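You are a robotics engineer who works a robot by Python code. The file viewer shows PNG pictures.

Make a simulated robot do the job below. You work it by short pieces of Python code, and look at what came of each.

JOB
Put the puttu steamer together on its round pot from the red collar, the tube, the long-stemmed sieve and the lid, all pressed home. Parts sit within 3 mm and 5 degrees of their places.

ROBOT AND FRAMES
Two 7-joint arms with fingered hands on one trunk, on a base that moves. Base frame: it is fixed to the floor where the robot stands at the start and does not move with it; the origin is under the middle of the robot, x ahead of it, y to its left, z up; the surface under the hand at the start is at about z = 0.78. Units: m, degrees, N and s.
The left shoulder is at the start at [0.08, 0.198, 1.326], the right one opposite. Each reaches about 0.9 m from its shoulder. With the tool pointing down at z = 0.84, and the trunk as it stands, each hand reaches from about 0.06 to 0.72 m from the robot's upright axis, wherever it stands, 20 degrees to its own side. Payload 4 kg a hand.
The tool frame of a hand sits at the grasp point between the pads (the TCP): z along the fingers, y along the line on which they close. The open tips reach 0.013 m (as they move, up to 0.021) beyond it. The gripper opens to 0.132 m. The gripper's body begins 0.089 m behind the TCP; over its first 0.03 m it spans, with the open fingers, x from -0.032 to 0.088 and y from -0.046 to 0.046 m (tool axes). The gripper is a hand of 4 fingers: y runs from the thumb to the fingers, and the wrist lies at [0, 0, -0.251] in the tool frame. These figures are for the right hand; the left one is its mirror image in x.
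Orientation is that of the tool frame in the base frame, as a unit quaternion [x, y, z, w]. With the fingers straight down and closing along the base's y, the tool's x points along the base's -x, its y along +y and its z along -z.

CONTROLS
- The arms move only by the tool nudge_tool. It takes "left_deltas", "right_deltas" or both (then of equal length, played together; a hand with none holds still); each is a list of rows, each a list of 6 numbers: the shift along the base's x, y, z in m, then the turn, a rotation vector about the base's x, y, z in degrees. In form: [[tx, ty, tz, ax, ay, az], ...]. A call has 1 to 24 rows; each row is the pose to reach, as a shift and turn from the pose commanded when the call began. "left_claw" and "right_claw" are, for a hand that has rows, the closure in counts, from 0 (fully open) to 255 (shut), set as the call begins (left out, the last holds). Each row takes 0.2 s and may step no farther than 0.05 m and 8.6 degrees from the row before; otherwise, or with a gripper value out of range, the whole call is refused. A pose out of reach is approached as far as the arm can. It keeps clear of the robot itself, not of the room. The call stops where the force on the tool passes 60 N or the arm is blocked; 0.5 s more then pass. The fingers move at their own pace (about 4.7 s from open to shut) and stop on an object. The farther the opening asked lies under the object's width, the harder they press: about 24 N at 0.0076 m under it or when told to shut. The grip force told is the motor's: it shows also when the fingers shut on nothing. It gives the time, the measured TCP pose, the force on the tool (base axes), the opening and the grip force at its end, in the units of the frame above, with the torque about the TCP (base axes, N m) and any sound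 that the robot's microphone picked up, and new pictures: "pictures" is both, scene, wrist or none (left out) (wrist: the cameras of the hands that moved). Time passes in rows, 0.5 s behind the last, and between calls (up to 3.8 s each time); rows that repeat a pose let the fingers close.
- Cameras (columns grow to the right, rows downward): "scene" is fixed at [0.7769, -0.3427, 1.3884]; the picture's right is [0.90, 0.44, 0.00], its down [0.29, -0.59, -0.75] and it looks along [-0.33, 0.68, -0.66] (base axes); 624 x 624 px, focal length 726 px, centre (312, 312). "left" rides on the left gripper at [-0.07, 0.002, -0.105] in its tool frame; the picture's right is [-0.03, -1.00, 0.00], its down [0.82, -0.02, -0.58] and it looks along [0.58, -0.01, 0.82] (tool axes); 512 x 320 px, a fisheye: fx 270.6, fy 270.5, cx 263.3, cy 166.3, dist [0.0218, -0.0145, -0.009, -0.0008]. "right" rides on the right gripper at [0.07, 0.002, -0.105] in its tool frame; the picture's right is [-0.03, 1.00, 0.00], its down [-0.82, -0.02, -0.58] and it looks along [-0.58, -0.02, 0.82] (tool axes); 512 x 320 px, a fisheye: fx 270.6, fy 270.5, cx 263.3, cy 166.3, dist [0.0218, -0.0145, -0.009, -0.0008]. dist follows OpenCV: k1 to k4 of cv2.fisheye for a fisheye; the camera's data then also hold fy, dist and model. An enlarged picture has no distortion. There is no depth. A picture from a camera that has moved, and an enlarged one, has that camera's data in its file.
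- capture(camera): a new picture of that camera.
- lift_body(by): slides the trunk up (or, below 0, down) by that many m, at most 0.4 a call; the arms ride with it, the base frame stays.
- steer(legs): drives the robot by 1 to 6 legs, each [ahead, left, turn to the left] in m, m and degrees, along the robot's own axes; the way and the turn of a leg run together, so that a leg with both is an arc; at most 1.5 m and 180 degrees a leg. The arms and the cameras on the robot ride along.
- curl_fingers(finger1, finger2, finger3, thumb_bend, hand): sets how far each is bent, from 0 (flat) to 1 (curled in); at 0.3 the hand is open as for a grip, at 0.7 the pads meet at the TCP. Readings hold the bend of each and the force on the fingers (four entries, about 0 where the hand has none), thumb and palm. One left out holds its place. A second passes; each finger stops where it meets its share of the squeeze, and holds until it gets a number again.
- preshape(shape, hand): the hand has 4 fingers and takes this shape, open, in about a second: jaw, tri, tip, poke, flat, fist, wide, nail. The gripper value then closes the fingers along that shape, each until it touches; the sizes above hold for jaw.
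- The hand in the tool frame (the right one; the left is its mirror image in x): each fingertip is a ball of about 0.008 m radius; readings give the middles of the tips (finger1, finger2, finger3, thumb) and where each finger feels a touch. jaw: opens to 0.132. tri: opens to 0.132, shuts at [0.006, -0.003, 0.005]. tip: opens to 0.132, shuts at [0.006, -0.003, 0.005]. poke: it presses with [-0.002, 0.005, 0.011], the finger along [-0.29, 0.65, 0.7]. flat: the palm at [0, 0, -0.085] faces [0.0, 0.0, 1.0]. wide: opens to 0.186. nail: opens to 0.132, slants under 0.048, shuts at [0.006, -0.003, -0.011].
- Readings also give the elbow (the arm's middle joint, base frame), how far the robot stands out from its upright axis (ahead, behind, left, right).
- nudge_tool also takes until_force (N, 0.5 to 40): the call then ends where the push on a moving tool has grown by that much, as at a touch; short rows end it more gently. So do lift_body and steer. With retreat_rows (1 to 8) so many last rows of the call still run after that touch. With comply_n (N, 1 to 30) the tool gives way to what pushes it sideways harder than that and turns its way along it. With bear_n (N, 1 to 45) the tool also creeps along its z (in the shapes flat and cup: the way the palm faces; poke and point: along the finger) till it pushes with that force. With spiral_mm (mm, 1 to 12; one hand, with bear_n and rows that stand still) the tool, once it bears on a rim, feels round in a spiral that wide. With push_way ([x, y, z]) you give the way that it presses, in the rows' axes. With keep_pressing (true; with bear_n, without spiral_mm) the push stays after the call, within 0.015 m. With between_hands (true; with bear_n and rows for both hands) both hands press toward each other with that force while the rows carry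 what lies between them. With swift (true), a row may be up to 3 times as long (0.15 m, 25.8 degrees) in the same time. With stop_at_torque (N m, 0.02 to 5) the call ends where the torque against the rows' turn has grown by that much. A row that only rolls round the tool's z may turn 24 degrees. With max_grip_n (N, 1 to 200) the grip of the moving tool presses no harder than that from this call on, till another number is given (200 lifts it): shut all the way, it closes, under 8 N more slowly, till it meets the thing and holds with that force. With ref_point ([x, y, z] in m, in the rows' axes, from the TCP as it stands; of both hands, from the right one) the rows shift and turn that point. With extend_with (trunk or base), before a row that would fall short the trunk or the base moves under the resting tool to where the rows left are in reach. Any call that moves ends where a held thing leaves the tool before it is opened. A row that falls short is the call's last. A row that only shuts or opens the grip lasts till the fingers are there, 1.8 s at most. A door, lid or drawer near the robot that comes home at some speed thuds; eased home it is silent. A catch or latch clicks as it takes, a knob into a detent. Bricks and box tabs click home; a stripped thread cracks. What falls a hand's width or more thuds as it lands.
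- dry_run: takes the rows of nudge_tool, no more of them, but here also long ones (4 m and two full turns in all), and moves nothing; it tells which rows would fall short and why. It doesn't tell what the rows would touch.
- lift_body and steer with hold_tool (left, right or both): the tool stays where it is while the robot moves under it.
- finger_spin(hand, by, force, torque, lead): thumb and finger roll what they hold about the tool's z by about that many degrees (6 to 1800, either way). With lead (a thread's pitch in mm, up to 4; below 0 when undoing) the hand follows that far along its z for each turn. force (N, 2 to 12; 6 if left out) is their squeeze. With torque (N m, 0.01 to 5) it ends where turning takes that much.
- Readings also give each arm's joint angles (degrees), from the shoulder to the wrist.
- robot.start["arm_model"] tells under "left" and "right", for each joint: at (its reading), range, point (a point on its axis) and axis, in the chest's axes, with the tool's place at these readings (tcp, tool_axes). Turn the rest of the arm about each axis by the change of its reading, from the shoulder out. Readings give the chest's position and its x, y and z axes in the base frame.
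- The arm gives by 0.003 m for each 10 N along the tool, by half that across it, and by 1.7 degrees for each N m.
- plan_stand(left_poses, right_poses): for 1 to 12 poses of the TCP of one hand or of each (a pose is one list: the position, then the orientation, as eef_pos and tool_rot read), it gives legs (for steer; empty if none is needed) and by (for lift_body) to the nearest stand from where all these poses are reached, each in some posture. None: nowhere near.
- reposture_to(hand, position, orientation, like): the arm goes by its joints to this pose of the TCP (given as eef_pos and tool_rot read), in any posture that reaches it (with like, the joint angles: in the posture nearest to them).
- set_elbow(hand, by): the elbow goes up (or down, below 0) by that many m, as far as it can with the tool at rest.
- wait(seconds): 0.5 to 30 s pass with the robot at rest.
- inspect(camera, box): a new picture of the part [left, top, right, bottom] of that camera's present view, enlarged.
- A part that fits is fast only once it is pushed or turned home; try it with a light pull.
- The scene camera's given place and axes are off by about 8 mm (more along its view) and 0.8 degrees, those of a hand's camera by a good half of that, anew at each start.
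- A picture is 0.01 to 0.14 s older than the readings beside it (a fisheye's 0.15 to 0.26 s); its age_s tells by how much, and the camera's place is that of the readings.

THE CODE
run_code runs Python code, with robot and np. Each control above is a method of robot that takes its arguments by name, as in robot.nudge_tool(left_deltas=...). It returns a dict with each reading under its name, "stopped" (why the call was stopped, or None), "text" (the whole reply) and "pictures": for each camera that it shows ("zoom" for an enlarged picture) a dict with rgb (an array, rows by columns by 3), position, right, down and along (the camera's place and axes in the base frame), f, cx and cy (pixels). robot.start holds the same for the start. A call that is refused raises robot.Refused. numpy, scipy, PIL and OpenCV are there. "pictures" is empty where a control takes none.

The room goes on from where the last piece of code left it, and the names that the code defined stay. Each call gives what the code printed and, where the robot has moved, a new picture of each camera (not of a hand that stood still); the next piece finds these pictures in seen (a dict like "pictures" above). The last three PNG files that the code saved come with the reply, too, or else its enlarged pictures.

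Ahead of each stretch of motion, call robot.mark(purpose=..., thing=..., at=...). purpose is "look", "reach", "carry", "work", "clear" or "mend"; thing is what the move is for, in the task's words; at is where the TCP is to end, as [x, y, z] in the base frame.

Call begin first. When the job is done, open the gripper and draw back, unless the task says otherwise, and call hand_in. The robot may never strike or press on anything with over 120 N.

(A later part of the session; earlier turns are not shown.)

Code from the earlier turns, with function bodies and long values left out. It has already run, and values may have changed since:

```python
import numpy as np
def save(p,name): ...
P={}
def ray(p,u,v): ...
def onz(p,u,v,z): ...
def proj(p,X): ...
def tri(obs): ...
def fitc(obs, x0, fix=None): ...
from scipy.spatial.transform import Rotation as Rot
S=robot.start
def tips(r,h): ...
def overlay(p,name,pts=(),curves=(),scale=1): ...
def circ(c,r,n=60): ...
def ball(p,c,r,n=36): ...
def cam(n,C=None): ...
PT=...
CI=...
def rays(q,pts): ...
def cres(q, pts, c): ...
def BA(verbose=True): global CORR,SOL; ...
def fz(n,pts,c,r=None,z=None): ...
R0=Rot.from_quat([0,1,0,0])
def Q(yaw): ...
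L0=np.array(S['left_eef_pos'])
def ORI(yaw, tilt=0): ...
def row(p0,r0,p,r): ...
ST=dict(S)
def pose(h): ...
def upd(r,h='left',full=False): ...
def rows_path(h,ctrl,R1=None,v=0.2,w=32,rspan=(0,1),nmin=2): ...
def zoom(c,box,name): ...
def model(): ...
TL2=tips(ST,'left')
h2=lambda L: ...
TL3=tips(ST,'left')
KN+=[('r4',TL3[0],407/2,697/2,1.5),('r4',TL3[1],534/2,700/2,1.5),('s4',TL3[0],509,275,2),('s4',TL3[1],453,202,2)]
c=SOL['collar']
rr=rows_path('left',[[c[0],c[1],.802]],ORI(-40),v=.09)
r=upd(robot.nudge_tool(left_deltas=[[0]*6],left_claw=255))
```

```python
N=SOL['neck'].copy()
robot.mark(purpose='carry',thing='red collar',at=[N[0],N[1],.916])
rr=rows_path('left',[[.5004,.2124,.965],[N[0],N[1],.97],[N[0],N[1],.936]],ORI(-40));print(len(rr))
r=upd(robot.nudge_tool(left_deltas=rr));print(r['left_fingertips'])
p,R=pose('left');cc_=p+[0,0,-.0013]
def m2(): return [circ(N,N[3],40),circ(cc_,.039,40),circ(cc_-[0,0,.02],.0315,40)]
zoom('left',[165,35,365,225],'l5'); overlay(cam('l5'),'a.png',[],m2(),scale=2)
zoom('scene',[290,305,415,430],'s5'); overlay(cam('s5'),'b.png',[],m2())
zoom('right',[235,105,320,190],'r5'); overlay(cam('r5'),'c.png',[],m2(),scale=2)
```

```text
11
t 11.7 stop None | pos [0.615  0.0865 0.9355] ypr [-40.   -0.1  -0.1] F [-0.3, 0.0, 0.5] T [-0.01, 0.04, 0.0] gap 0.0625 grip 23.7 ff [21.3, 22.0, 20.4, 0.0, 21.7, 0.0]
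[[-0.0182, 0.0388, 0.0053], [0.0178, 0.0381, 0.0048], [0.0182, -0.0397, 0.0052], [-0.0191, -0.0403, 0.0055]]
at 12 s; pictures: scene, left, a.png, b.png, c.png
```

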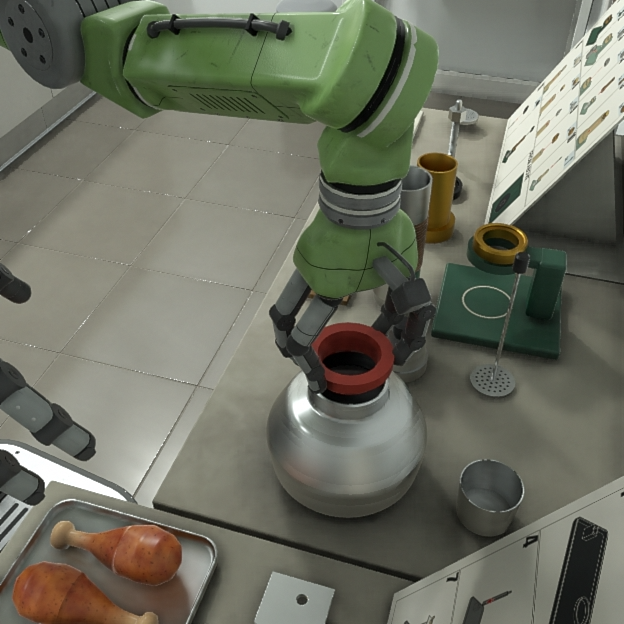

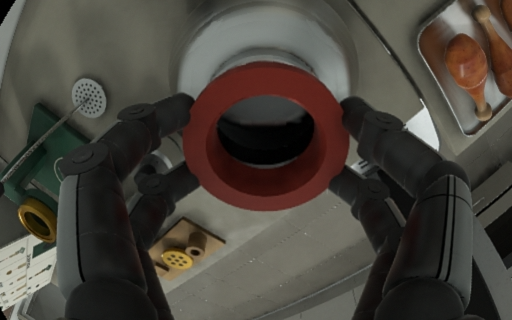

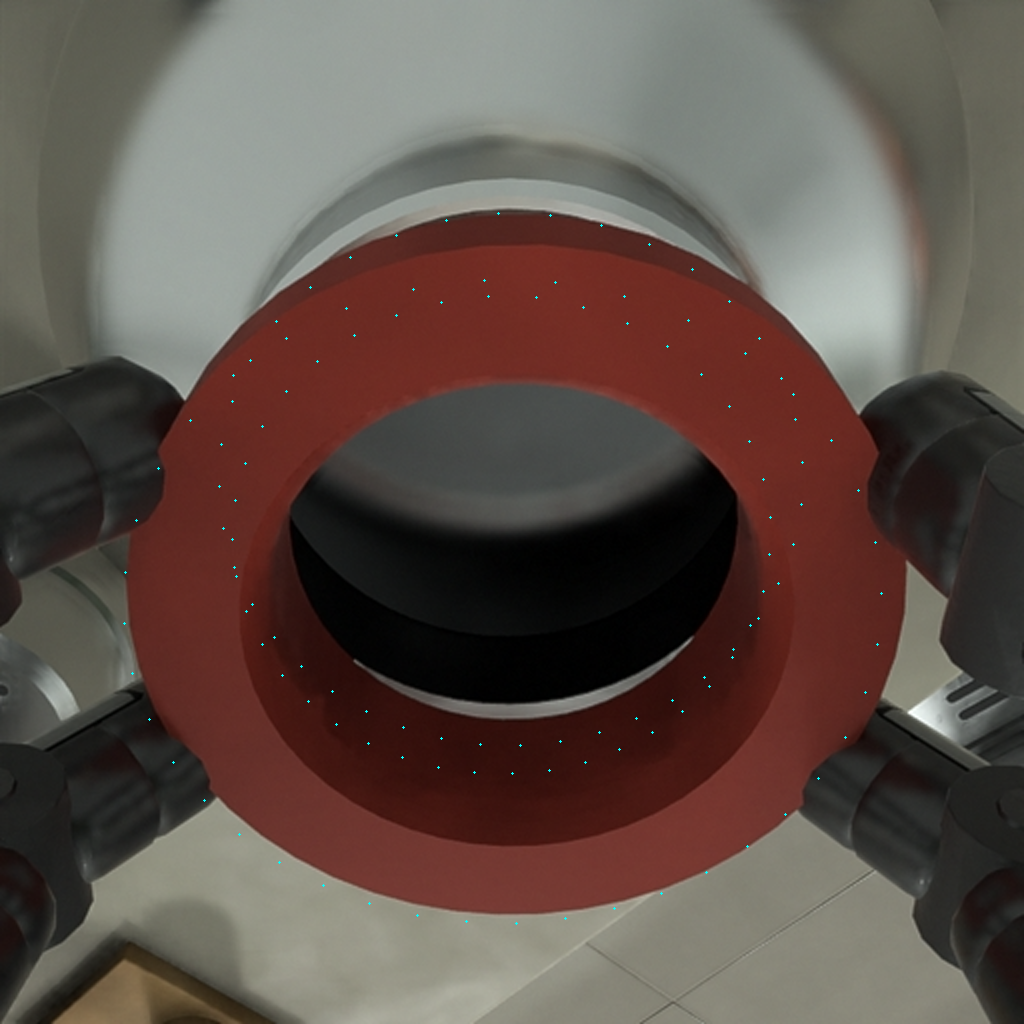

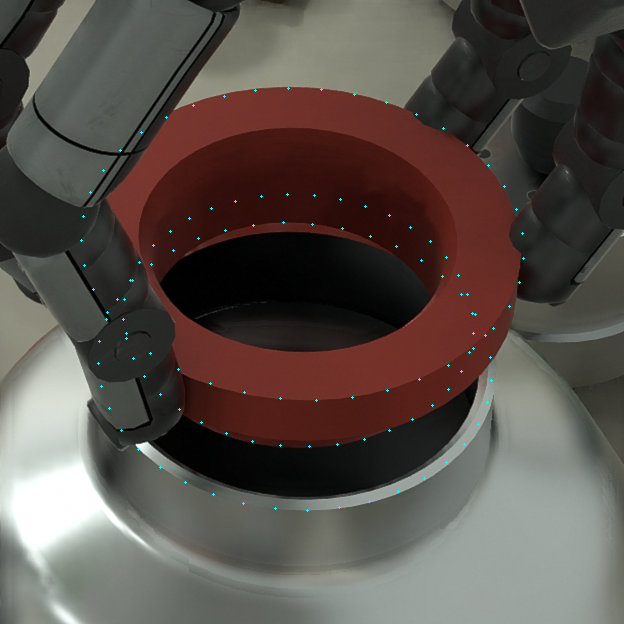

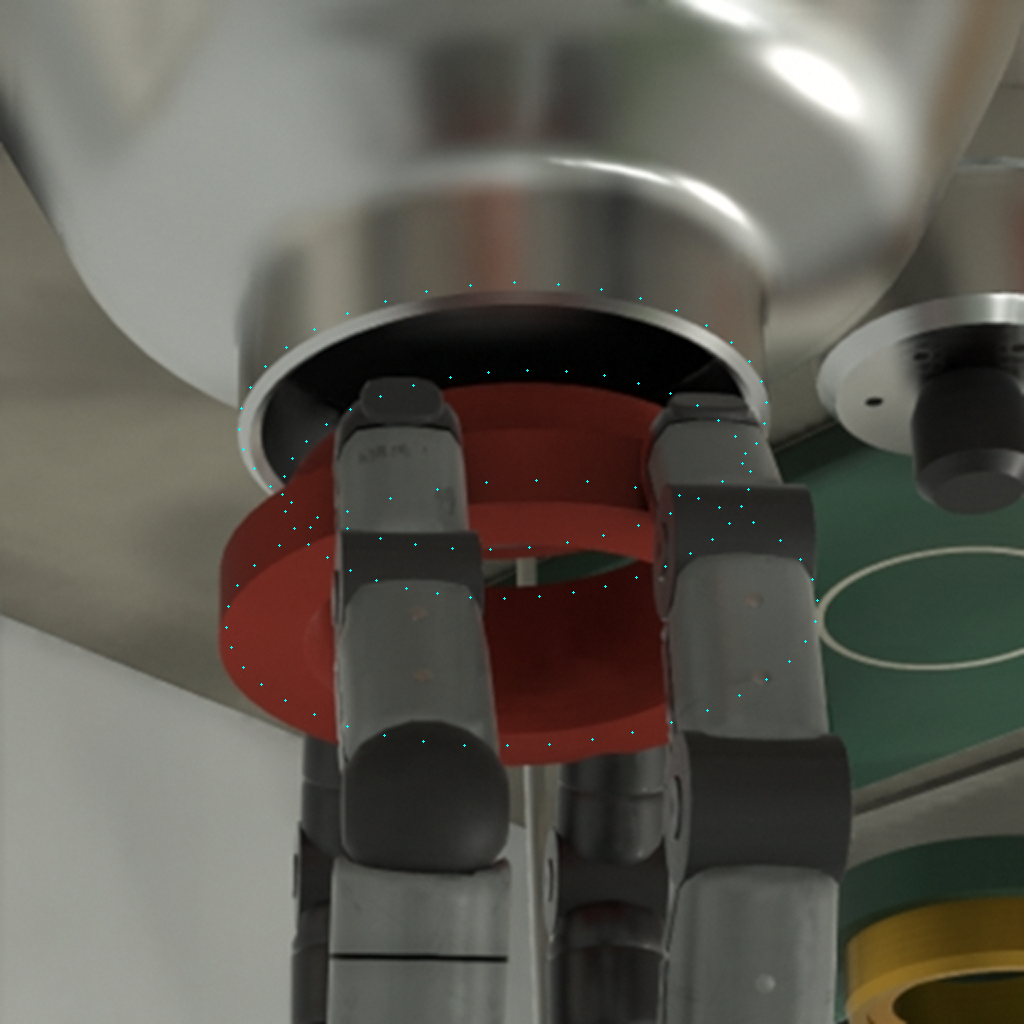

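```python
a=h2([(127,575),(906,575),(516,245),(516,914),(300,859),(730,862)])
print('L col',fitc([(cam('l5'),a)],[.615,.085,.935,.039],{3:.039}),fitc([(cam('l5'),h2([(240,605),(794,605),(517,845),(517,376)]))],[.615,.085,.935,.0278],{3:.0278}))
print('L col bottom',fitc([(cam('l5'),h2([(290,525),(738,525),(514,719),(356,665),(693,641)]))],[.615,.085,.917,.0258],{3:.0258}))
print('L neck in',fitc([(cam('l5'),h2([(512,703),(400,681),(640,672),(356,660),(693,636)]))],N,{2:N[2],3:.0325}))
s=[(295,87),(520,245),(300,398),(200,381),(430,371),(500,305),(200,102),(400,107)]
print('S col',fitc([(cam('s5'),s)],[.615,.085,.935,.039],{2:.9365}))
rr_=h2([(220,635),(520,765),(530,502),(300,729),(650,750),(300,546)])
print('R col',fitc([(cam('r5'),rr_)],[.615,.085,.935,.039],{2:.9365,3:.039}))
print('S+R col',fitc([(cam('r5'),rr_),(cam('s5'),s)],[.615,.085,.935,.039]))
sn5=[(305,509),(494,370),(200,489),(420,483),(150,456),(475,432)];rn5=h2([(238,430),(520,292),(772,425),(300,342),(700,332),(262,490)])
print('S+R neck',fitc([(cam('r5'),rn5),(cam('s5'),sn5)],N))
```

```text
L col (array([0.6166, 0.0832, 0.9362, 0.039 ]), 0.2) (array([0.6169, 0.0832, 0.9364, 0.0278]), 0.08)
L col bottom (array([0.6171, 0.083 , 0.9152, 0.0258]), 0.15)
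L neck in (array([0.6188, 0.082 , 0.9047, 0.0325]), 0.09)
S col (array([0.615 , 0.0842, 0.9365, 0.0388]), 0.28)
R col (array([0.6166, 0.0874, 0.9365, 0.039 ]), 0.71)
S+R col (array([0.6154, 0.083 , 0.9384, 0.0386]), 0.91)
S+R neck (array([0.6158, 0.0845, 0.906 , 0.0361]), 0.44)
at 12 s; pictures: none, as the robot has not moved
```

```python
def axes(p):
    A=np.stack([p['right'],p['down'],p['along']],1);U,_,Vt=np.linalg.svd(A);return U@Vt
_A=axes(S['pictures']['left']);RCT=R0.as_matrix().T@_A;OCT=R0.as_matrix().T@(S['pictures']['left']['position']-L0)
def tcp(n):
    p=P[n];Rm=axes(p)@RCT.T;return np.round(p['position']-Rm@OCT,4),Rot.from_matrix(Rm)
print(OCT,tcp('l5')[0],(tcp('l5')[1]*R0.inv()).as_euler('ZYX',degrees=True),tcp('l4')[0])
rr=[[.001,-.0004,-.004*i,0,0,0] for i in range(1,7)]
r=upd(robot.nudge_tool(left_deltas=rr,until_force=5),full=True)
```

```text
[-0.0694  0.0017 -0.1041] [0.6163 0.0844 0.9364] [-39.93294575  -0.13029789  -0.14778492] [0.4995 0.2111 0.8538]
t 13.6 stop stopped in row 6 (left hand): the force on the tool changed by as much as was asked; the commanded pose now lies on the row's line, as far along as the tool got | pos [0.6168 0.084  0.9158] ypr [-40.   -0.1  -0.2] F [0.5, 0.6, -1.3] T [-0.01, 0.01, -0.01] gap 0.0625 grip 23.8 ff [22.0, 22.8, 21.2, 0.0, 22.0, 0.1]
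clock: 13.6
left_eef_pos: [0.6168, 0.084, 0.9158]
left_tool_rot: [0.342, 0.94, -0.002, 0.0]
left_wrist_force: [0.5, 0.6, -1.3]
left_wrist_torque: [-0.01, 0.01, -0.01]
left_finger_gap: 0.0625
left_finger_force: 23.8
left_shape: jaw
left_bend: [0.52, 0.52, 0.51, 0.5]
left_finger forces: [22.0, 22.8, 21.2, 0.0, 22.0, 0.1]
left_fingertips: [[-0.0182, 0.0388, 0.0053], [0.0178, 0.0381, 0.0048], [0.0182, -0.0397, 0.0052], [-0.0191, -0.0403, 0.0055]]
left_touch: [[-0.0156, 0.0342, 0.0048], [0.0169, 0.0338, 0.0045], [0.0158, -0.0353, 0.0045], [-0.018, -0.0365, 0.005]]
left_joint angles: [-11.8, 24.0, 46.1, 30.3, 43.9, -124.8, 105.6]
left_elbow: [0.3141, 0.1475, 1.1469]
right_eef_pos: [0.4876, -0.1416, 1.0626]
right_tool_rot: [-0.445, 0.857, 0.12, 0.229]
right_wrist_force: [0.5, -0.7, 0.0]
right_wrist_torque: [0.01, -0.02, 0.02]
right_finger_gap: 0.1317
right_finger_force: 0.1
right_shape: jaw
right_bend: [0.3, 0.3, 0.3, 0.3]
right_finger forces: [0.0, 0.1, 0.0, 0.0, 0.1, 0.1]
right_fingertips: [[0.0183, 0.0743, 0.0057], [-0.0185, 0.0742, 0.0047], [-0.0186, -0.0735, 0.0052], [0.0181, -0.074, 0.0048]]
right_joint angles: [8.0, -17.3, 66.8, 87.3, 135.1, 165.1, -29.3]
right_elbow: [0.1796, -0.2132, 1.0855]
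left joints allow a turn about the tool's z of: [290.0, -70.0]
trunk travel left (down, up): [-0.735, 0.105]
robot x, y, heading: [0.0056, 0.0005, 0.1]
stands out: [0.697, 0.275, 0.278, 0.301]
chest position: [0.004, -0.0006, 1.325]
chest axes: [[1.0, 0.0, -0.0026], [0.0, 1.0, 0.0003], [0.0026, -0.0003, 1.0]]
heard: snap
stopped in row 6 (left hand): the force on the tool changed by as much as was asked; the commanded pose now lies on the row's line, as far along as the tool got
at 14 s; pictures: scene, left
```

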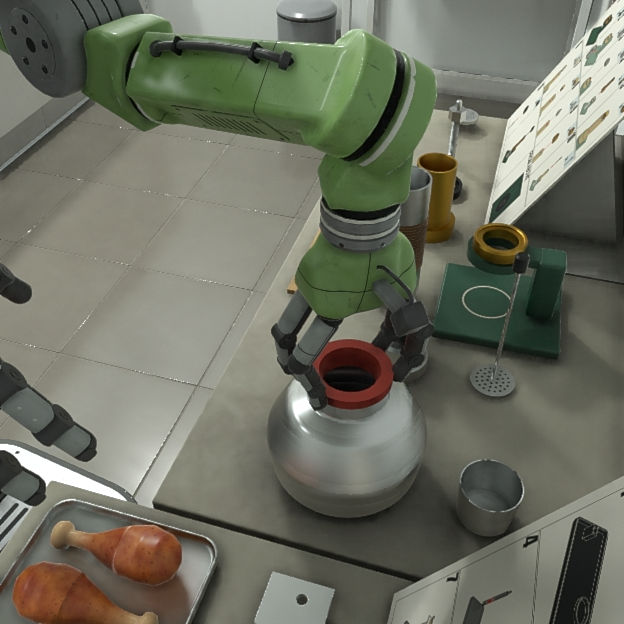

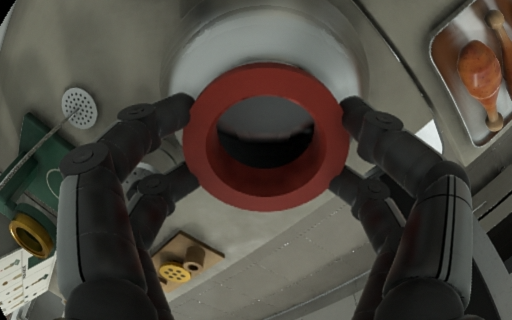

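```python
def extra(r):
    print([l for l in r['text'].split('\n') if not l.startswith(('left_','right_','clock','trunk','robot x','stands','chest','left joints'))])
robot.mark(purpose='work',thing='red collar',at=[.6168,.084,.915])
r=upd(robot.nudge_tool(left_deltas=[[0,0,-.002*i,0,0,0] for i in range(1,6)],until_force=18));extra(r)
zoom('scene',[290,305,415,430],'s6');zoom('right',[235,105,320,190],'r6');zoom('left',[165,35,365,225],'l6')
print(tcp('l6')[0])
overlay(cam('s6'),'a.png',[],[circ(N,N[3],40)]);overlay(cam('r6'),'b.png',[],[circ(N,N[3],40)])
```

```text
t 15.1 stop None | pos [0.6172 0.0854 0.9149] ypr [-40.   -0.4   0. ] F [-7.0, 2.7, 15.5] T [-0.08, 0.12, -0.02] gap 0.0625 grip 24.0 ff [21.2, 24.5, 24.0, 0.0, 23.9, 0.0]
[]
[0.6163 0.084  0.9168]
at 15 s; pictures: scene, a.png, b.png
```

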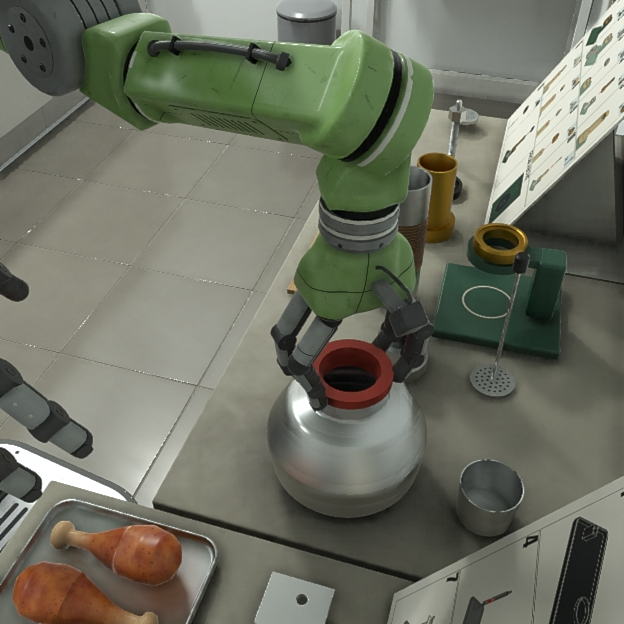

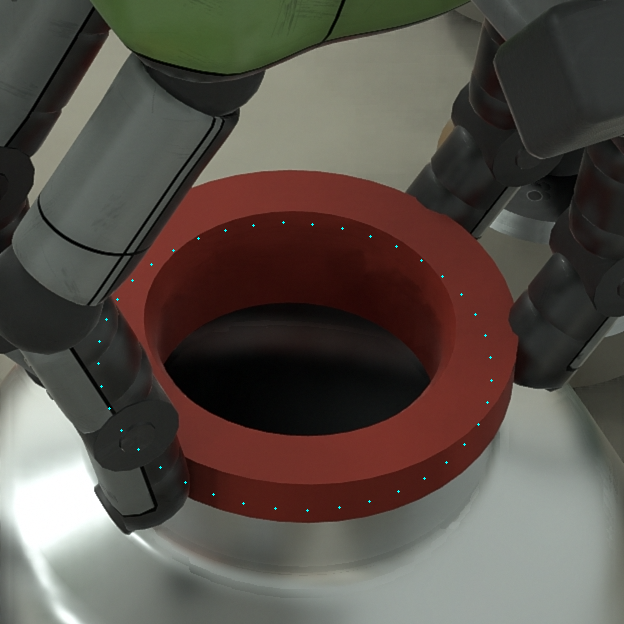

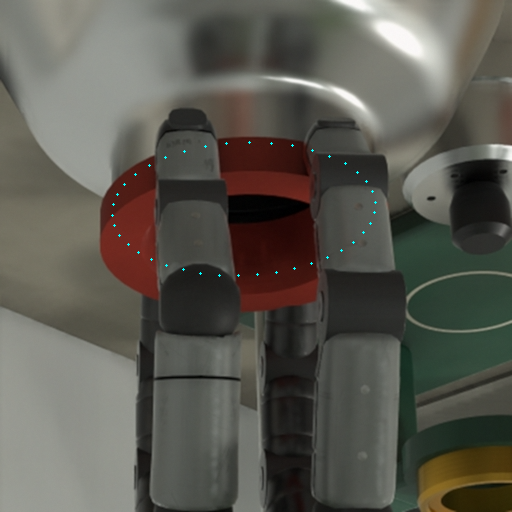

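```python
s=[(290,170),(518,335),(300,483),(200,467),(430,456),(200,185),(400,192)]
print('S col',fitc([(cam('s6'),s)],[.615,.085,.915,.039],{0:N[0],1:N[1]}),fitc([(cam('s6'),s)],[.615,.085,.915,.039],{2:.9147}))
r=upd(robot.nudge_tool(left_deltas=[[0,0,z,0,0,0] for z in (.005,.009,.011,.0125)]));extra(r)
r=robot.capture(camera='left');print(r['pictures']['left']['position'])
zoom('scene',[255,325,445,525],'s7');zoom('left',[165,35,365,225],'l7');print(tcp('l7')[0])
overlay(cam('s7'),'a.png',[],[circ(N[:3]+[0,0,.01],.039,40)])
```

```text
S col (array([0.6156, 0.0846, 0.915 , 0.0391]), 0.31) (array([0.6157, 0.085 , 0.9147, 0.0391]), 0.26)
t 16.4 stop None | pos [0.6178 0.0844 0.9159] ypr [-40.    0.1  -0.1] F [-0.1, -0.3, -6.1] T [-0.02, 0.0, 0.0] gap 0.0625 grip 24.4 ff [22.8, 23.9, 22.6, 0.0, 23.8, 0.0]
[]
[0.6714 0.0403 1.0218]
[0.6169 0.0832 0.9177]
at 16 s; pictures: scene, a.png
```

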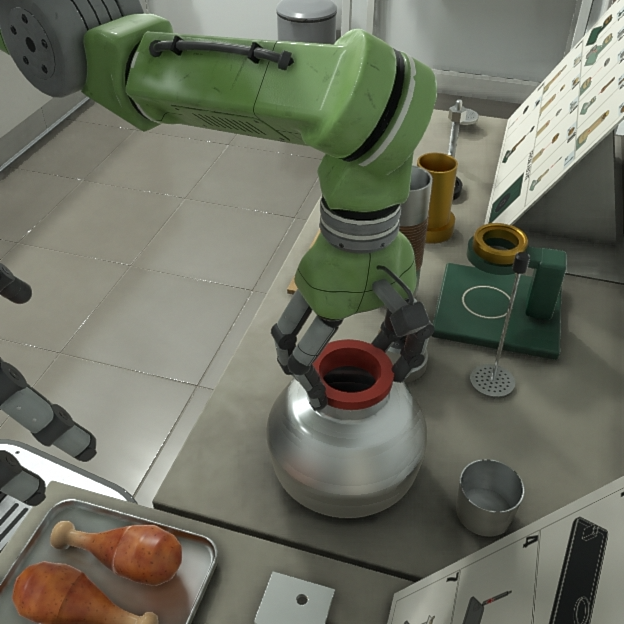

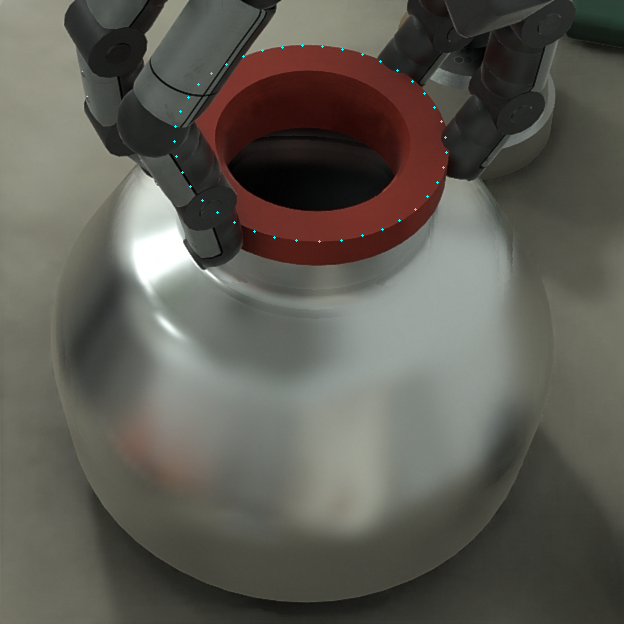

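```python
robot.mark(purpose='clear',thing='red collar',at=[.617,.084,.915])
r=upd(robot.nudge_tool(left_deltas=[[0,0,-.002,0,0,0]]*3,left_claw=85))
assert r['left_finger_gap']>.076
c=SOL['tube'];p,_=pose('left')
robot.mark(purpose='reach',thing='tube',at=[c[0],c[1],.922])
rr=rows_path('left',[[p[0],p[1],1.01],[c[0],c[1],1.035],[c[0],c[1],.96],[c[0],c[1],.922]],ORI(-40),v=.22);print(len(rr))
r=upd(robot.nudge_tool(left_deltas=rr));extra(r)
zoom('left',[140,60,390,310],'l8');overlay(cam('l8'),'a.png',[],model());print(tcp('l8')[0])
```

```text
t 17.5 stop None | pos [0.6164 0.0839 0.9149] ypr [-40.1  -0.3  -0.1] F [0.2, -0.4, 0.4] T [-0.01, -0.01, 0.02] gap 0.0847 grip 0.1 ff [0.0, 0.0, 0.0, 0.0, 0.0, 0.0]
13
t 20.8 stop None | pos [0.5709 0.3474 0.9226] ypr [-40.    0.4  -0. ] F [-0.5, -0.1, -0.1] T [-0.02, -0.02, 0.02] gap 0.0852 grip 0.1 ff [0.0, 0.0, 0.0, 0.0, 0.1, 0.0]
[]
[0.5706 0.3475 0.9227]
at 21 s; pictures: scene, left, a.png
```

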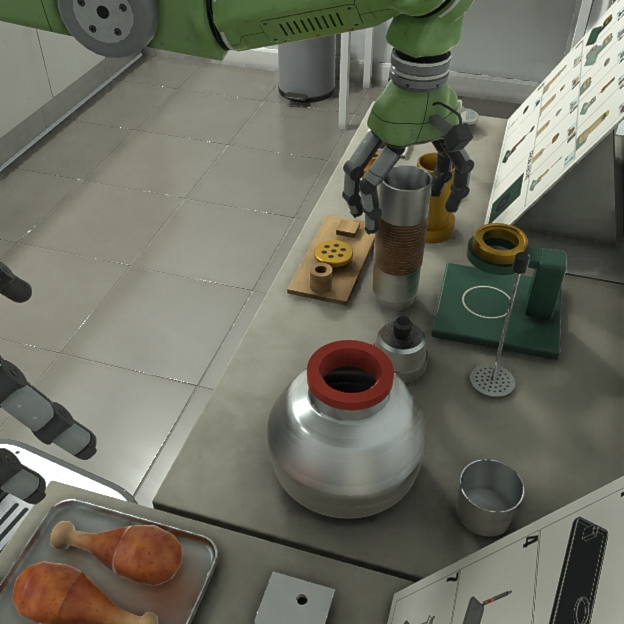

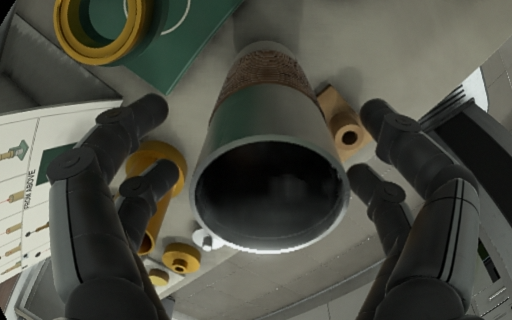

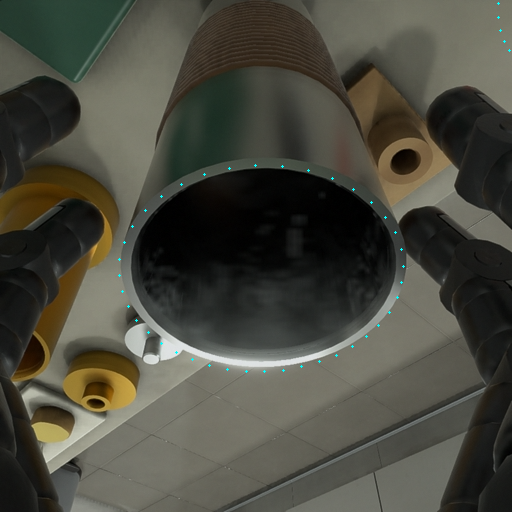

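```python
f=fitc([(cam('l8'),[(120,262),(405,262),(262,159),(262,366)])],SOL['tube'],{3:.029});print(f)
p,R=tcp('l8');tg=(f[0][:2]+SOL['tube'][:2])/2;d=tg-p[:2];print(d)
rv=(ORI(-40)*R.inv()).as_rotvec(degrees=True)
robot.mark(purpose='reach',thing='tube',at=[tg[0],tg[1],.922])
r=upd(robot.nudge_tool(left_deltas=[[d[0],d[1],0,*rv]]*8,left_claw=255));print(r['left_fingertips'],r.get('left_touch'))
zoom('scene',[295,320,410,435],'s9');overlay(cam('s9'),'a.png',[],[circ(N[:3]+[0,0,.01],.039,40),circ(N[:3]+[0,0,.01],.0278,40)])
zoom('right',[240,105,315,180],'r9');overlay(cam('r9'),'b.png',[],[circ(N[:3]+[0,0,.01],.039,40),circ(N[:3]+[0,0,.01],.0278,40)],scale=2)
c=SOL['tube']
zoom('scene',[325,155,485,315],'s9b');overlay(cam('s9b'),'c.png',[],[circ(c,.029,30),circ([c[0],c[1],.782],.0255,30)])
```

```text
(array([0.5702, 0.3463, 0.9572, 0.029 ]), 0.09)
[-0.00063143 -0.00077571]
t 22.8 stop None | pos [0.5695 0.3477 0.9233] ypr [-39.8   0.3  -0.1] F [0.6, -0.3, 0.5] T [-0.03, 0.0, -0.03] gap 0.0435 grip 12.2 ff [1.4, 1.2, 0.9, 0.0, 1.5, 0.0]
[[-0.0177, 0.03, 0.0064], [0.0185, 0.0286, 0.0052], [0.0183, -0.0315, 0.0063], [-0.0196, -0.0311, 0.005]] [[-0.0153, 0.0247, 0.0068], [0.0151, 0.0234, 0.005], [0.0134, -0.0254, 0.0059], [-0.0162, -0.0242, 0.0046]]
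at 23 s; pictures: scene, left, a.png, b.png, c.png
```

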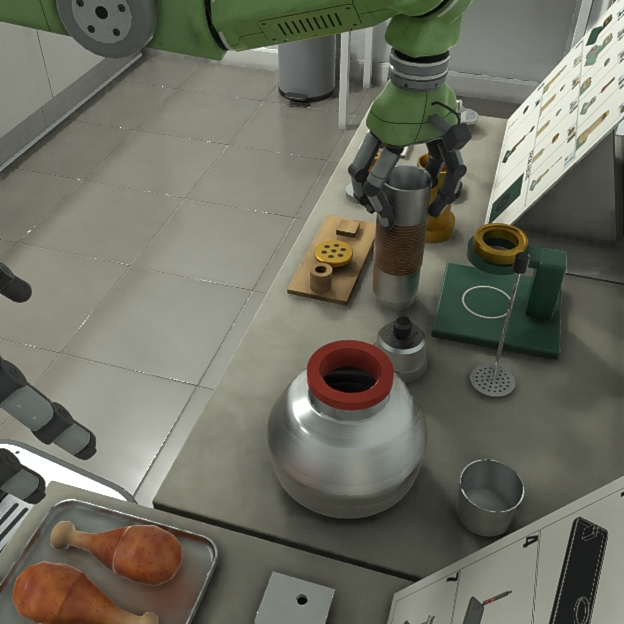

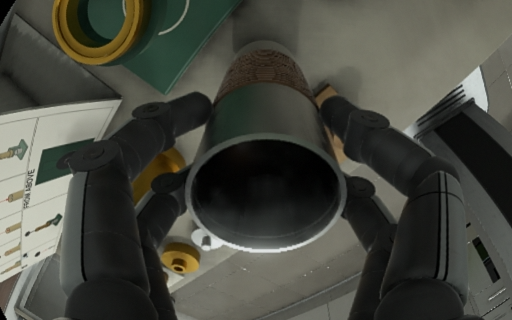

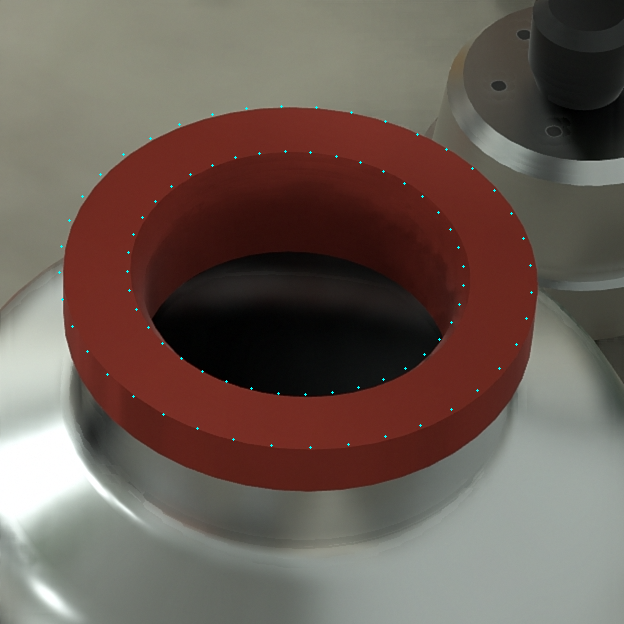

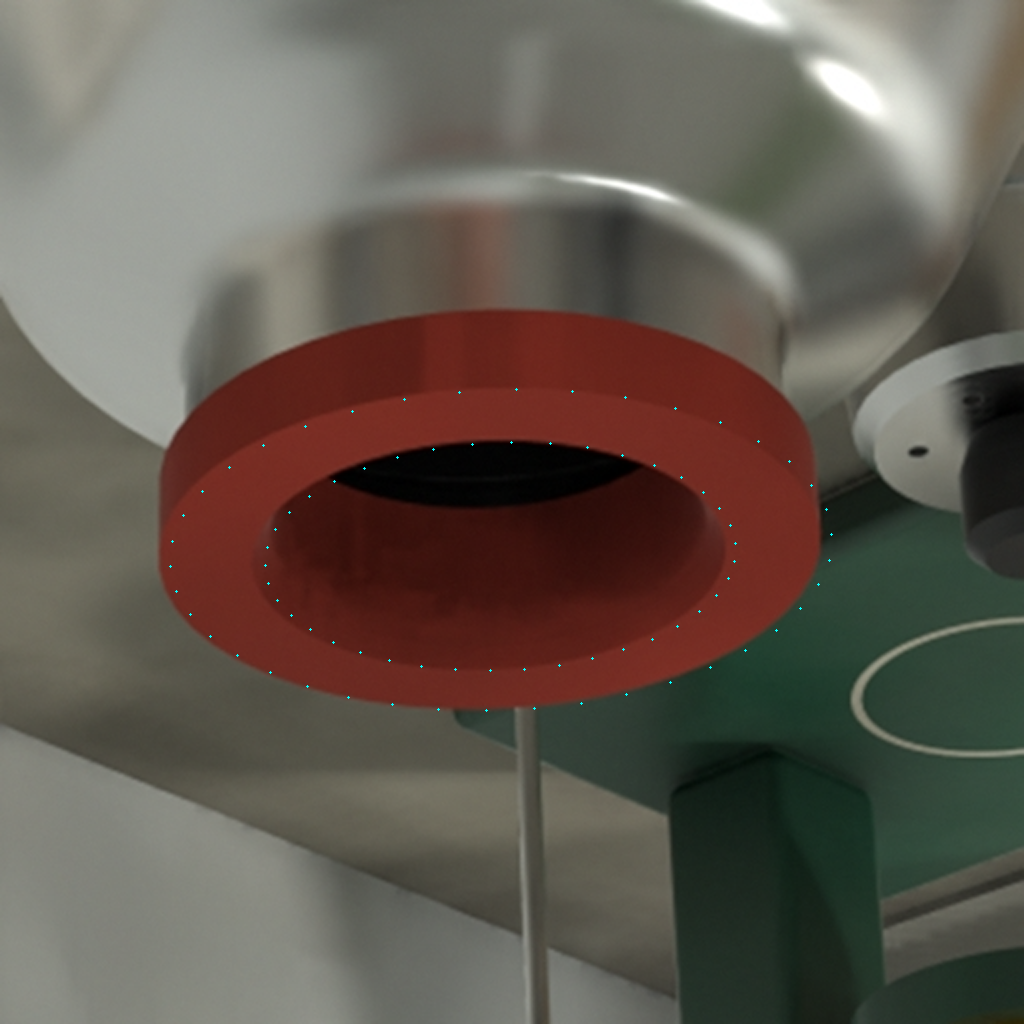

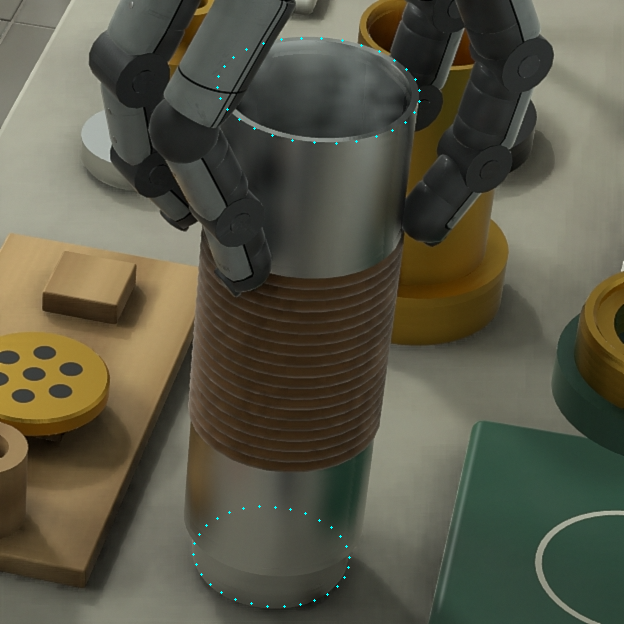

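```python
AX=np.array([.6163,.0843])
p,R=pose('left')
robot.mark(purpose='carry',thing='tube',at=[AX[0],AX[1],1.04])
rr=rows_path('left',[[p[0],p[1],1.095],[AX[0],AX[1],1.11],[AX[0],AX[1],1.066]],None,v=.2);print(len(rr))
r=upd(robot.nudge_tool(left_deltas=rr));extra(r);print(r['left_fingertips'],r['left_joint angles'])
zoom('scene',[290,295,420,425],'s10');zoom('right',[235,105,325,195],'r10');zoom('left',[140,10,390,260],'l10')
p,R=tcp('l10');print(p)
def m3(): return [circ([*AX,.9147],.039,40),circ(p-[0,0,.141],.0255,40),circ(p-[0,0,.125],.029,40)]
overlay(cam('s10'),'a.png',[],m3());overlay(cam('r10'),'b.png',[],m3(),scale=2);overlay(cam('l10'),'c.png',[],m3()+[circ(p+[0,0,.034],.029,40)],scale=2)
```

```text
14
t 26.1 stop None | pos [0.6169 0.0829 1.0645] ypr [-40.   0.   0.] F [-0.6, 0.9, -2.1] T [0.0, 0.03, 0.05] gap 0.0417 grip 24.0 ff [24.6, 24.6, 24.1, 0.1, 24.4, 0.0]
[]
[[-0.017, 0.0264, 0.0049], [0.0183, 0.0263, 0.0035], [0.018, -0.0273, 0.0033], [-0.0204, -0.0283, 0.0039]] [-12.1, 31.1, 66.1, 14.8, 58.6, -146.0, 120.7]
[0.6166 0.0823 1.0667]
at 26 s; pictures: scene, left, a.png, b.png, c.png
```

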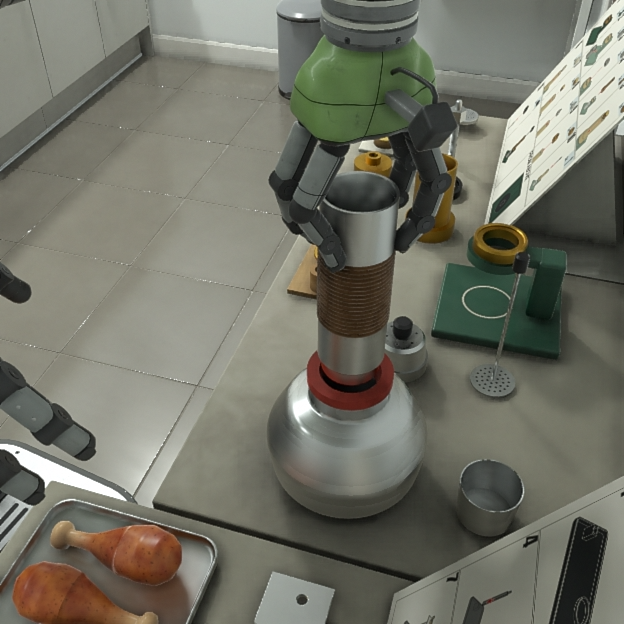

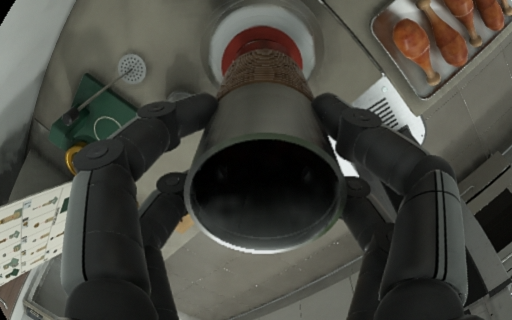

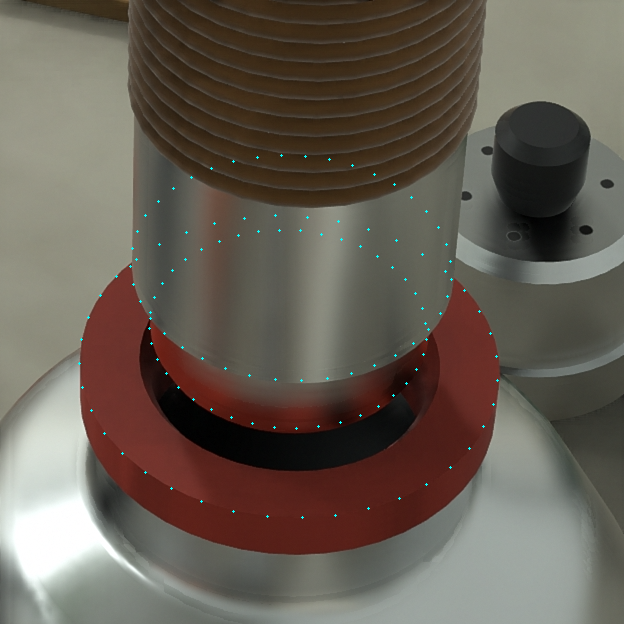

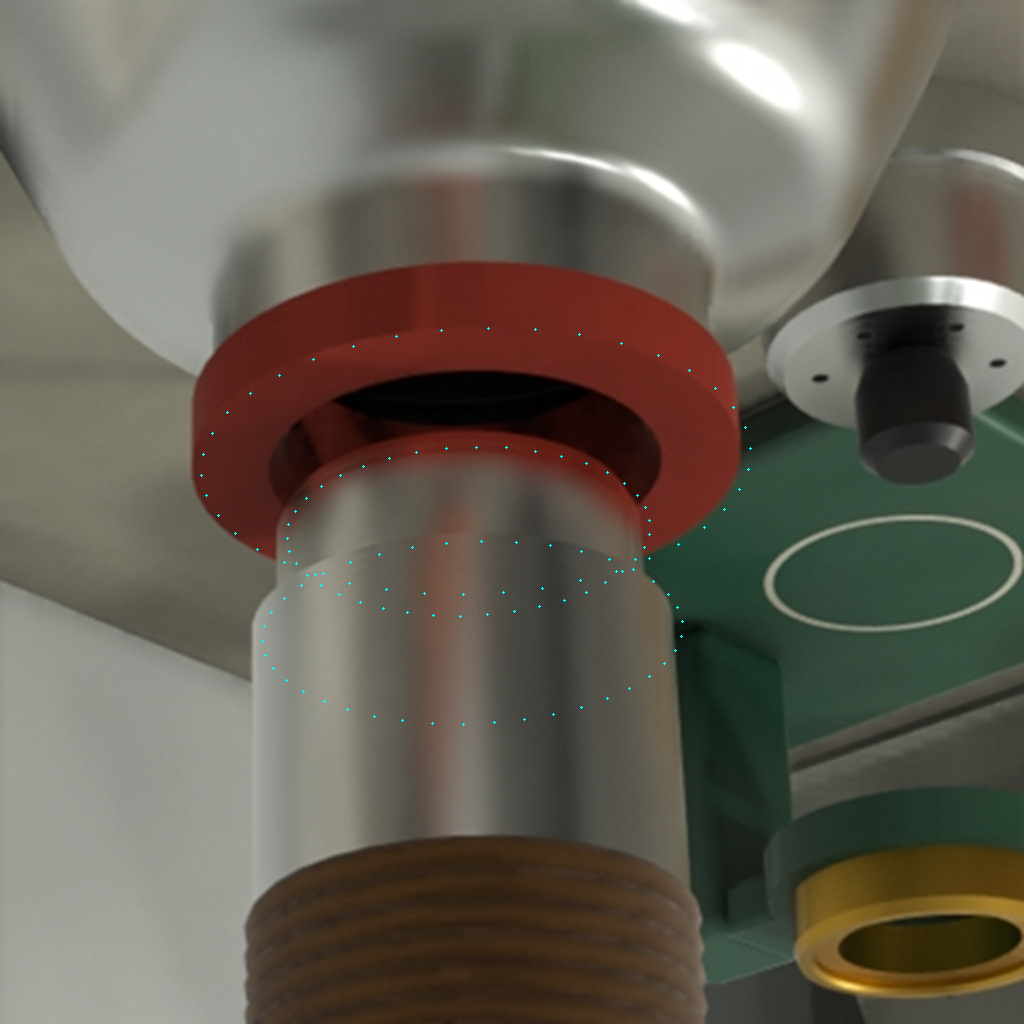

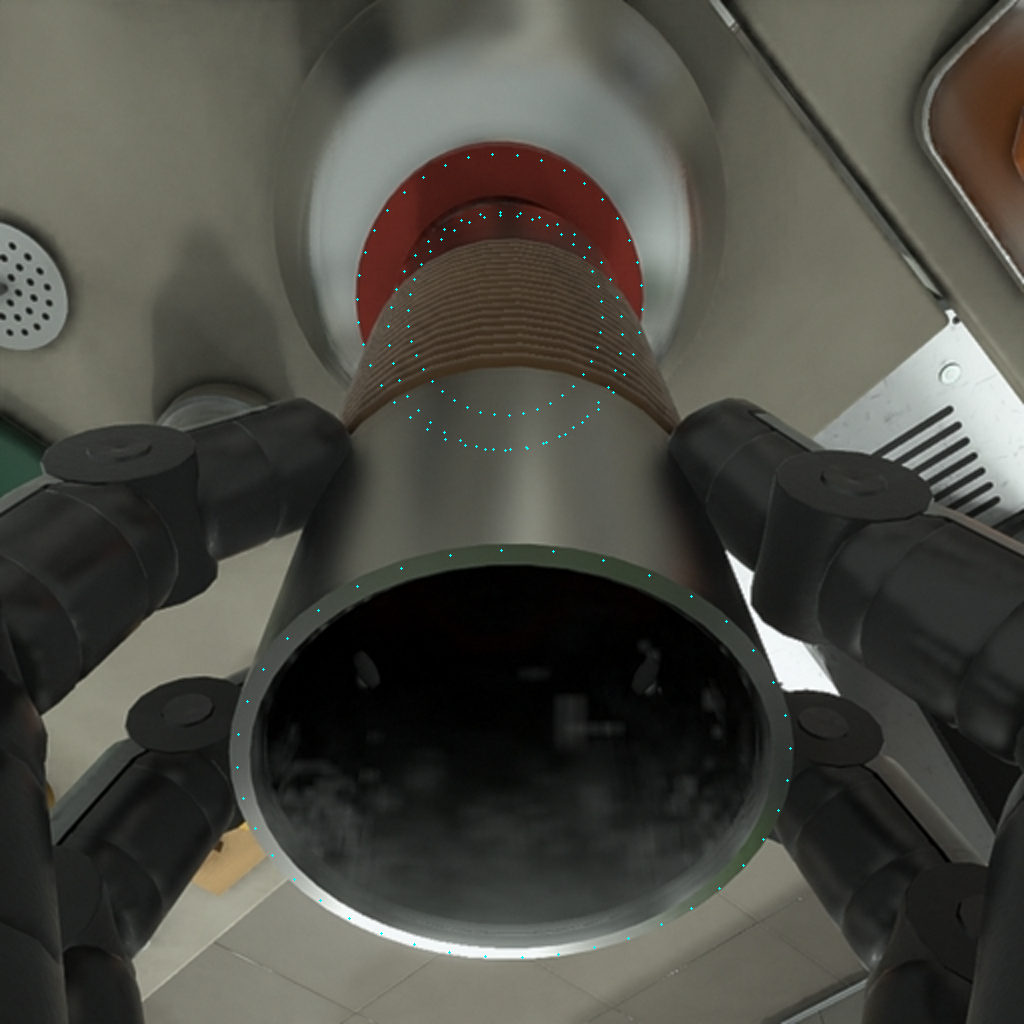

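```python
rr=[[-.0003,.0019,-.0045*i,0,0,0] for i in range(1,10)]
r=upd(robot.nudge_tool(left_deltas=rr,until_force=10));extra(r)
zoom('scene',[290,295,420,425],'s11');zoom('right',[235,105,325,195],'r11')
save(P['s11'],'a.png');save(P['r11'],'b.png')
```

```text
t 28.3 stop stopped in row 9 (left hand): the force on the tool changed by as much as was asked; the commanded pose now lies on the row's line, as far along as the tool got | pos [0.6174 0.0849 1.0394] ypr [-40.    0.1  -0.1] F [-2.0, -0.3, 1.1] T [-0.03, 0.05, 0.02] gap 0.0425 grip 23.3 ff [25.1, 26.5, 26.7, 0.1, 26.8, 0.0]
['heard: snap', "stopped in row 9 (left hand): the force on the tool changed by as much as was asked; the commanded pose now lies on the row's line, as far along as the tool got"]
at 28 s; pictures: scene, left, a.png, b.png
```

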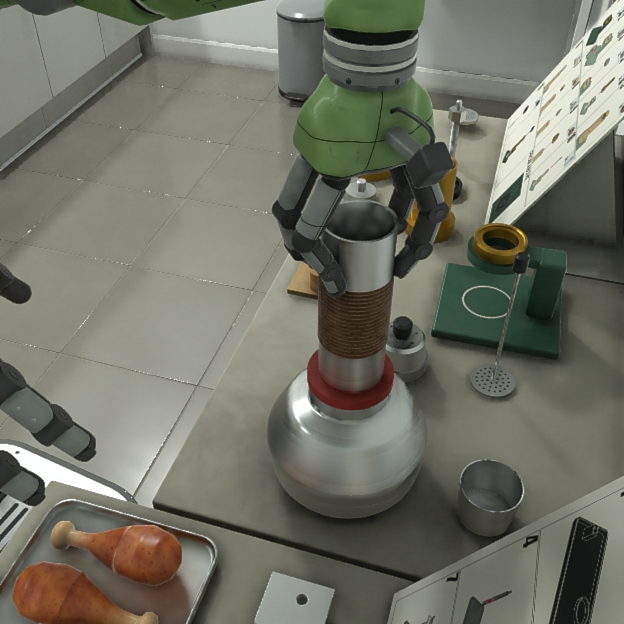

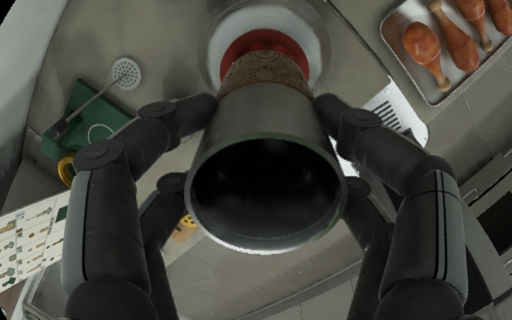

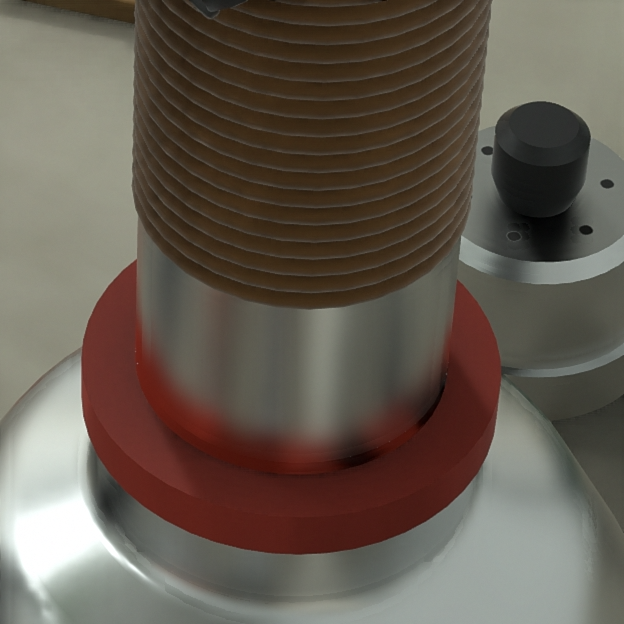

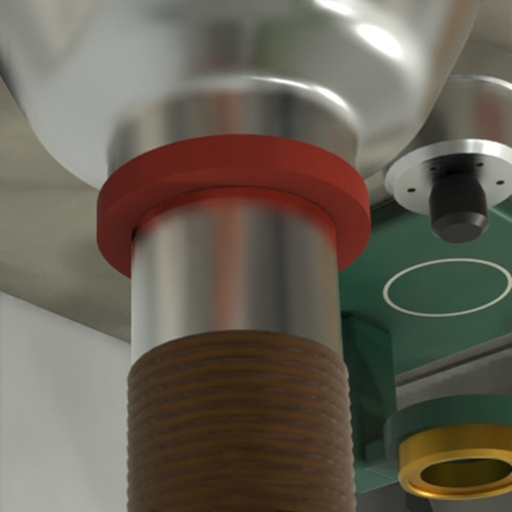

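```python
robot.mark(purpose='work',thing='tube',at=[.617,.085,1.041])
r=upd(robot.nudge_tool(left_deltas=[[0,0,z,0,0,0] for z in (.002,.004,.005)]));extra(r)
zoom('right',[235,105,325,195],'r12');save(P['r12'],'b.png')
```

```text
t 29.5 stop None | pos [0.6163 0.085  1.041 ] ypr [-40.   0.   0.] F [0.8, 0.6, -8.6] T [0.03, 0.0, 0.05] gap 0.0423 grip 23.9 ff [25.6, 25.3, 25.8, 0.0, 25.8, 0.0]
[]
at 30 s; pictures: scene, b.png
```

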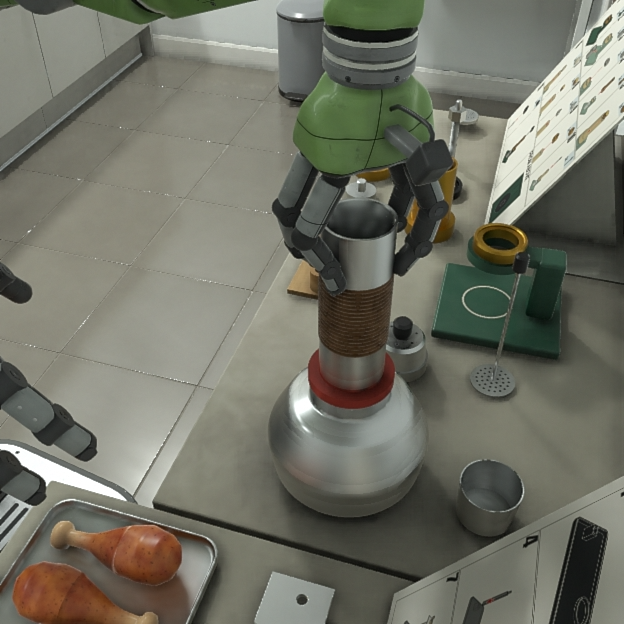

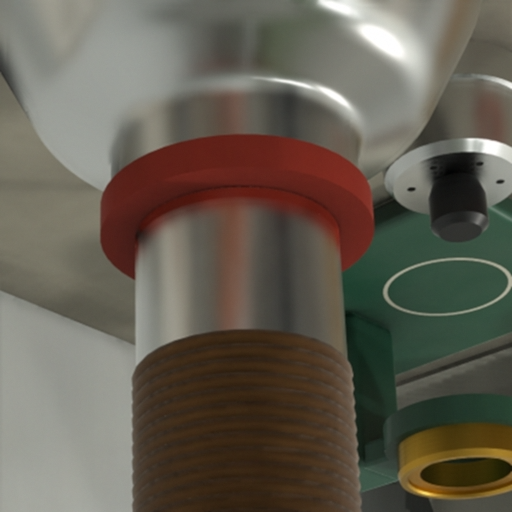

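```python
r=upd(robot.nudge_tool(left_deltas=[[0,0,z,0,0,0] for z in (-.002,-.004)]))
robot.mark(purpose='clear',thing='tube',at=[.617,.085,1.115])
r=upd(robot.nudge_tool(left_deltas=[[0]*6]*3+[[0,0,z,0,0,0] for z in (.006,.022,.044,.064,.075)],left_claw=70));extra(r)
print('ledge',fz('l_tube3',[(83,145),(50,50),(55,255),(74,90),(76,205)],SOL['tube']),fz('l_tube3',[(53,150),(42,92),(40,215)],SOL['tube']),fz('l_tube3',[(115,150),(75,45),(70,275)],SOL['tube'],r=.0266))
p,R=pose('left')
for y,t in ((-20,10),(-20,15),(-20,20),(-10,20),(-20,25),(-10,25),(-10,30)):
    seq=[([.72,.25,1.05],y,t),([.714,.262,.953],y,t),([.71,.25,1.15],y,t),([.67,.18,1.28],y,t),([.61,.088,1.28],y,t),([.61,.088,1.08],y,t)]
    print(y,t,robot.dry_run(left_deltas=[row(p,R,q,ORI(a,b)) for q,a,b in seq])['text'].split('\n')[0])
zoom('scene',[300,180,420,300],'s13');zoom('right',[235,170,325,260],'r13');zoom('left',[185,45,345,195],'l13')
mm=[circ([*AX,1.074],.029,30)]
overlay(cam('s13'),'a.png',[],mm);overlay(cam('r13'),'b.png',[],mm,scale=2);overlay(cam('l13'),'c.png',[],mm,scale=2)
```

```text
t 30.4 stop None | pos [0.6168 0.0854 1.0395] ypr [-40.   0.   0.] F [1.3, -0.4, -3.2] T [0.02, 0.06, -0.01] gap 0.0423 grip 23.8 ff [26.0, 25.7, 25.6, 0.0, 25.9, 0.1]
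t 33.9 stop None | pos [0.6154 0.0847 1.1145] ypr [-40.   0.   0.] F [0.2, -0.2, -0.8] T [-0.01, -0.01, 0.0] gap 0.0902 grip 0.1 ff [0.1, 0.0, 0.0, 0.0, 0.0, 0.0]
[]
ledge (array([0.5697, 0.3471, 1.1302, 0.0692]), 0.0) (array([0.5697, 0.3471, 1.1302, 0.0692]), 0.0) (array([0.5697, 0.3471, 0.9743, 0.0266]), 2.26)
-20 10 left hand would fall short: row 5 (row 5: joint 4, 6 at its end (1 is at the shoulder); short by 0.062 m and 0.0 degrees; another posture of the arm reaches the last pose; with extend_with the robot looks for a place from which the rows are in reach)
-20 15 every row is in reach
-20 20 every row is in reach
-10 20 every row is in reach
-20 25 every row is in reach
-10 25 every row is in reach
-10 30 every row is in reach
at 34 s; pictures: scene, left, a.png, b.png, c.png
```

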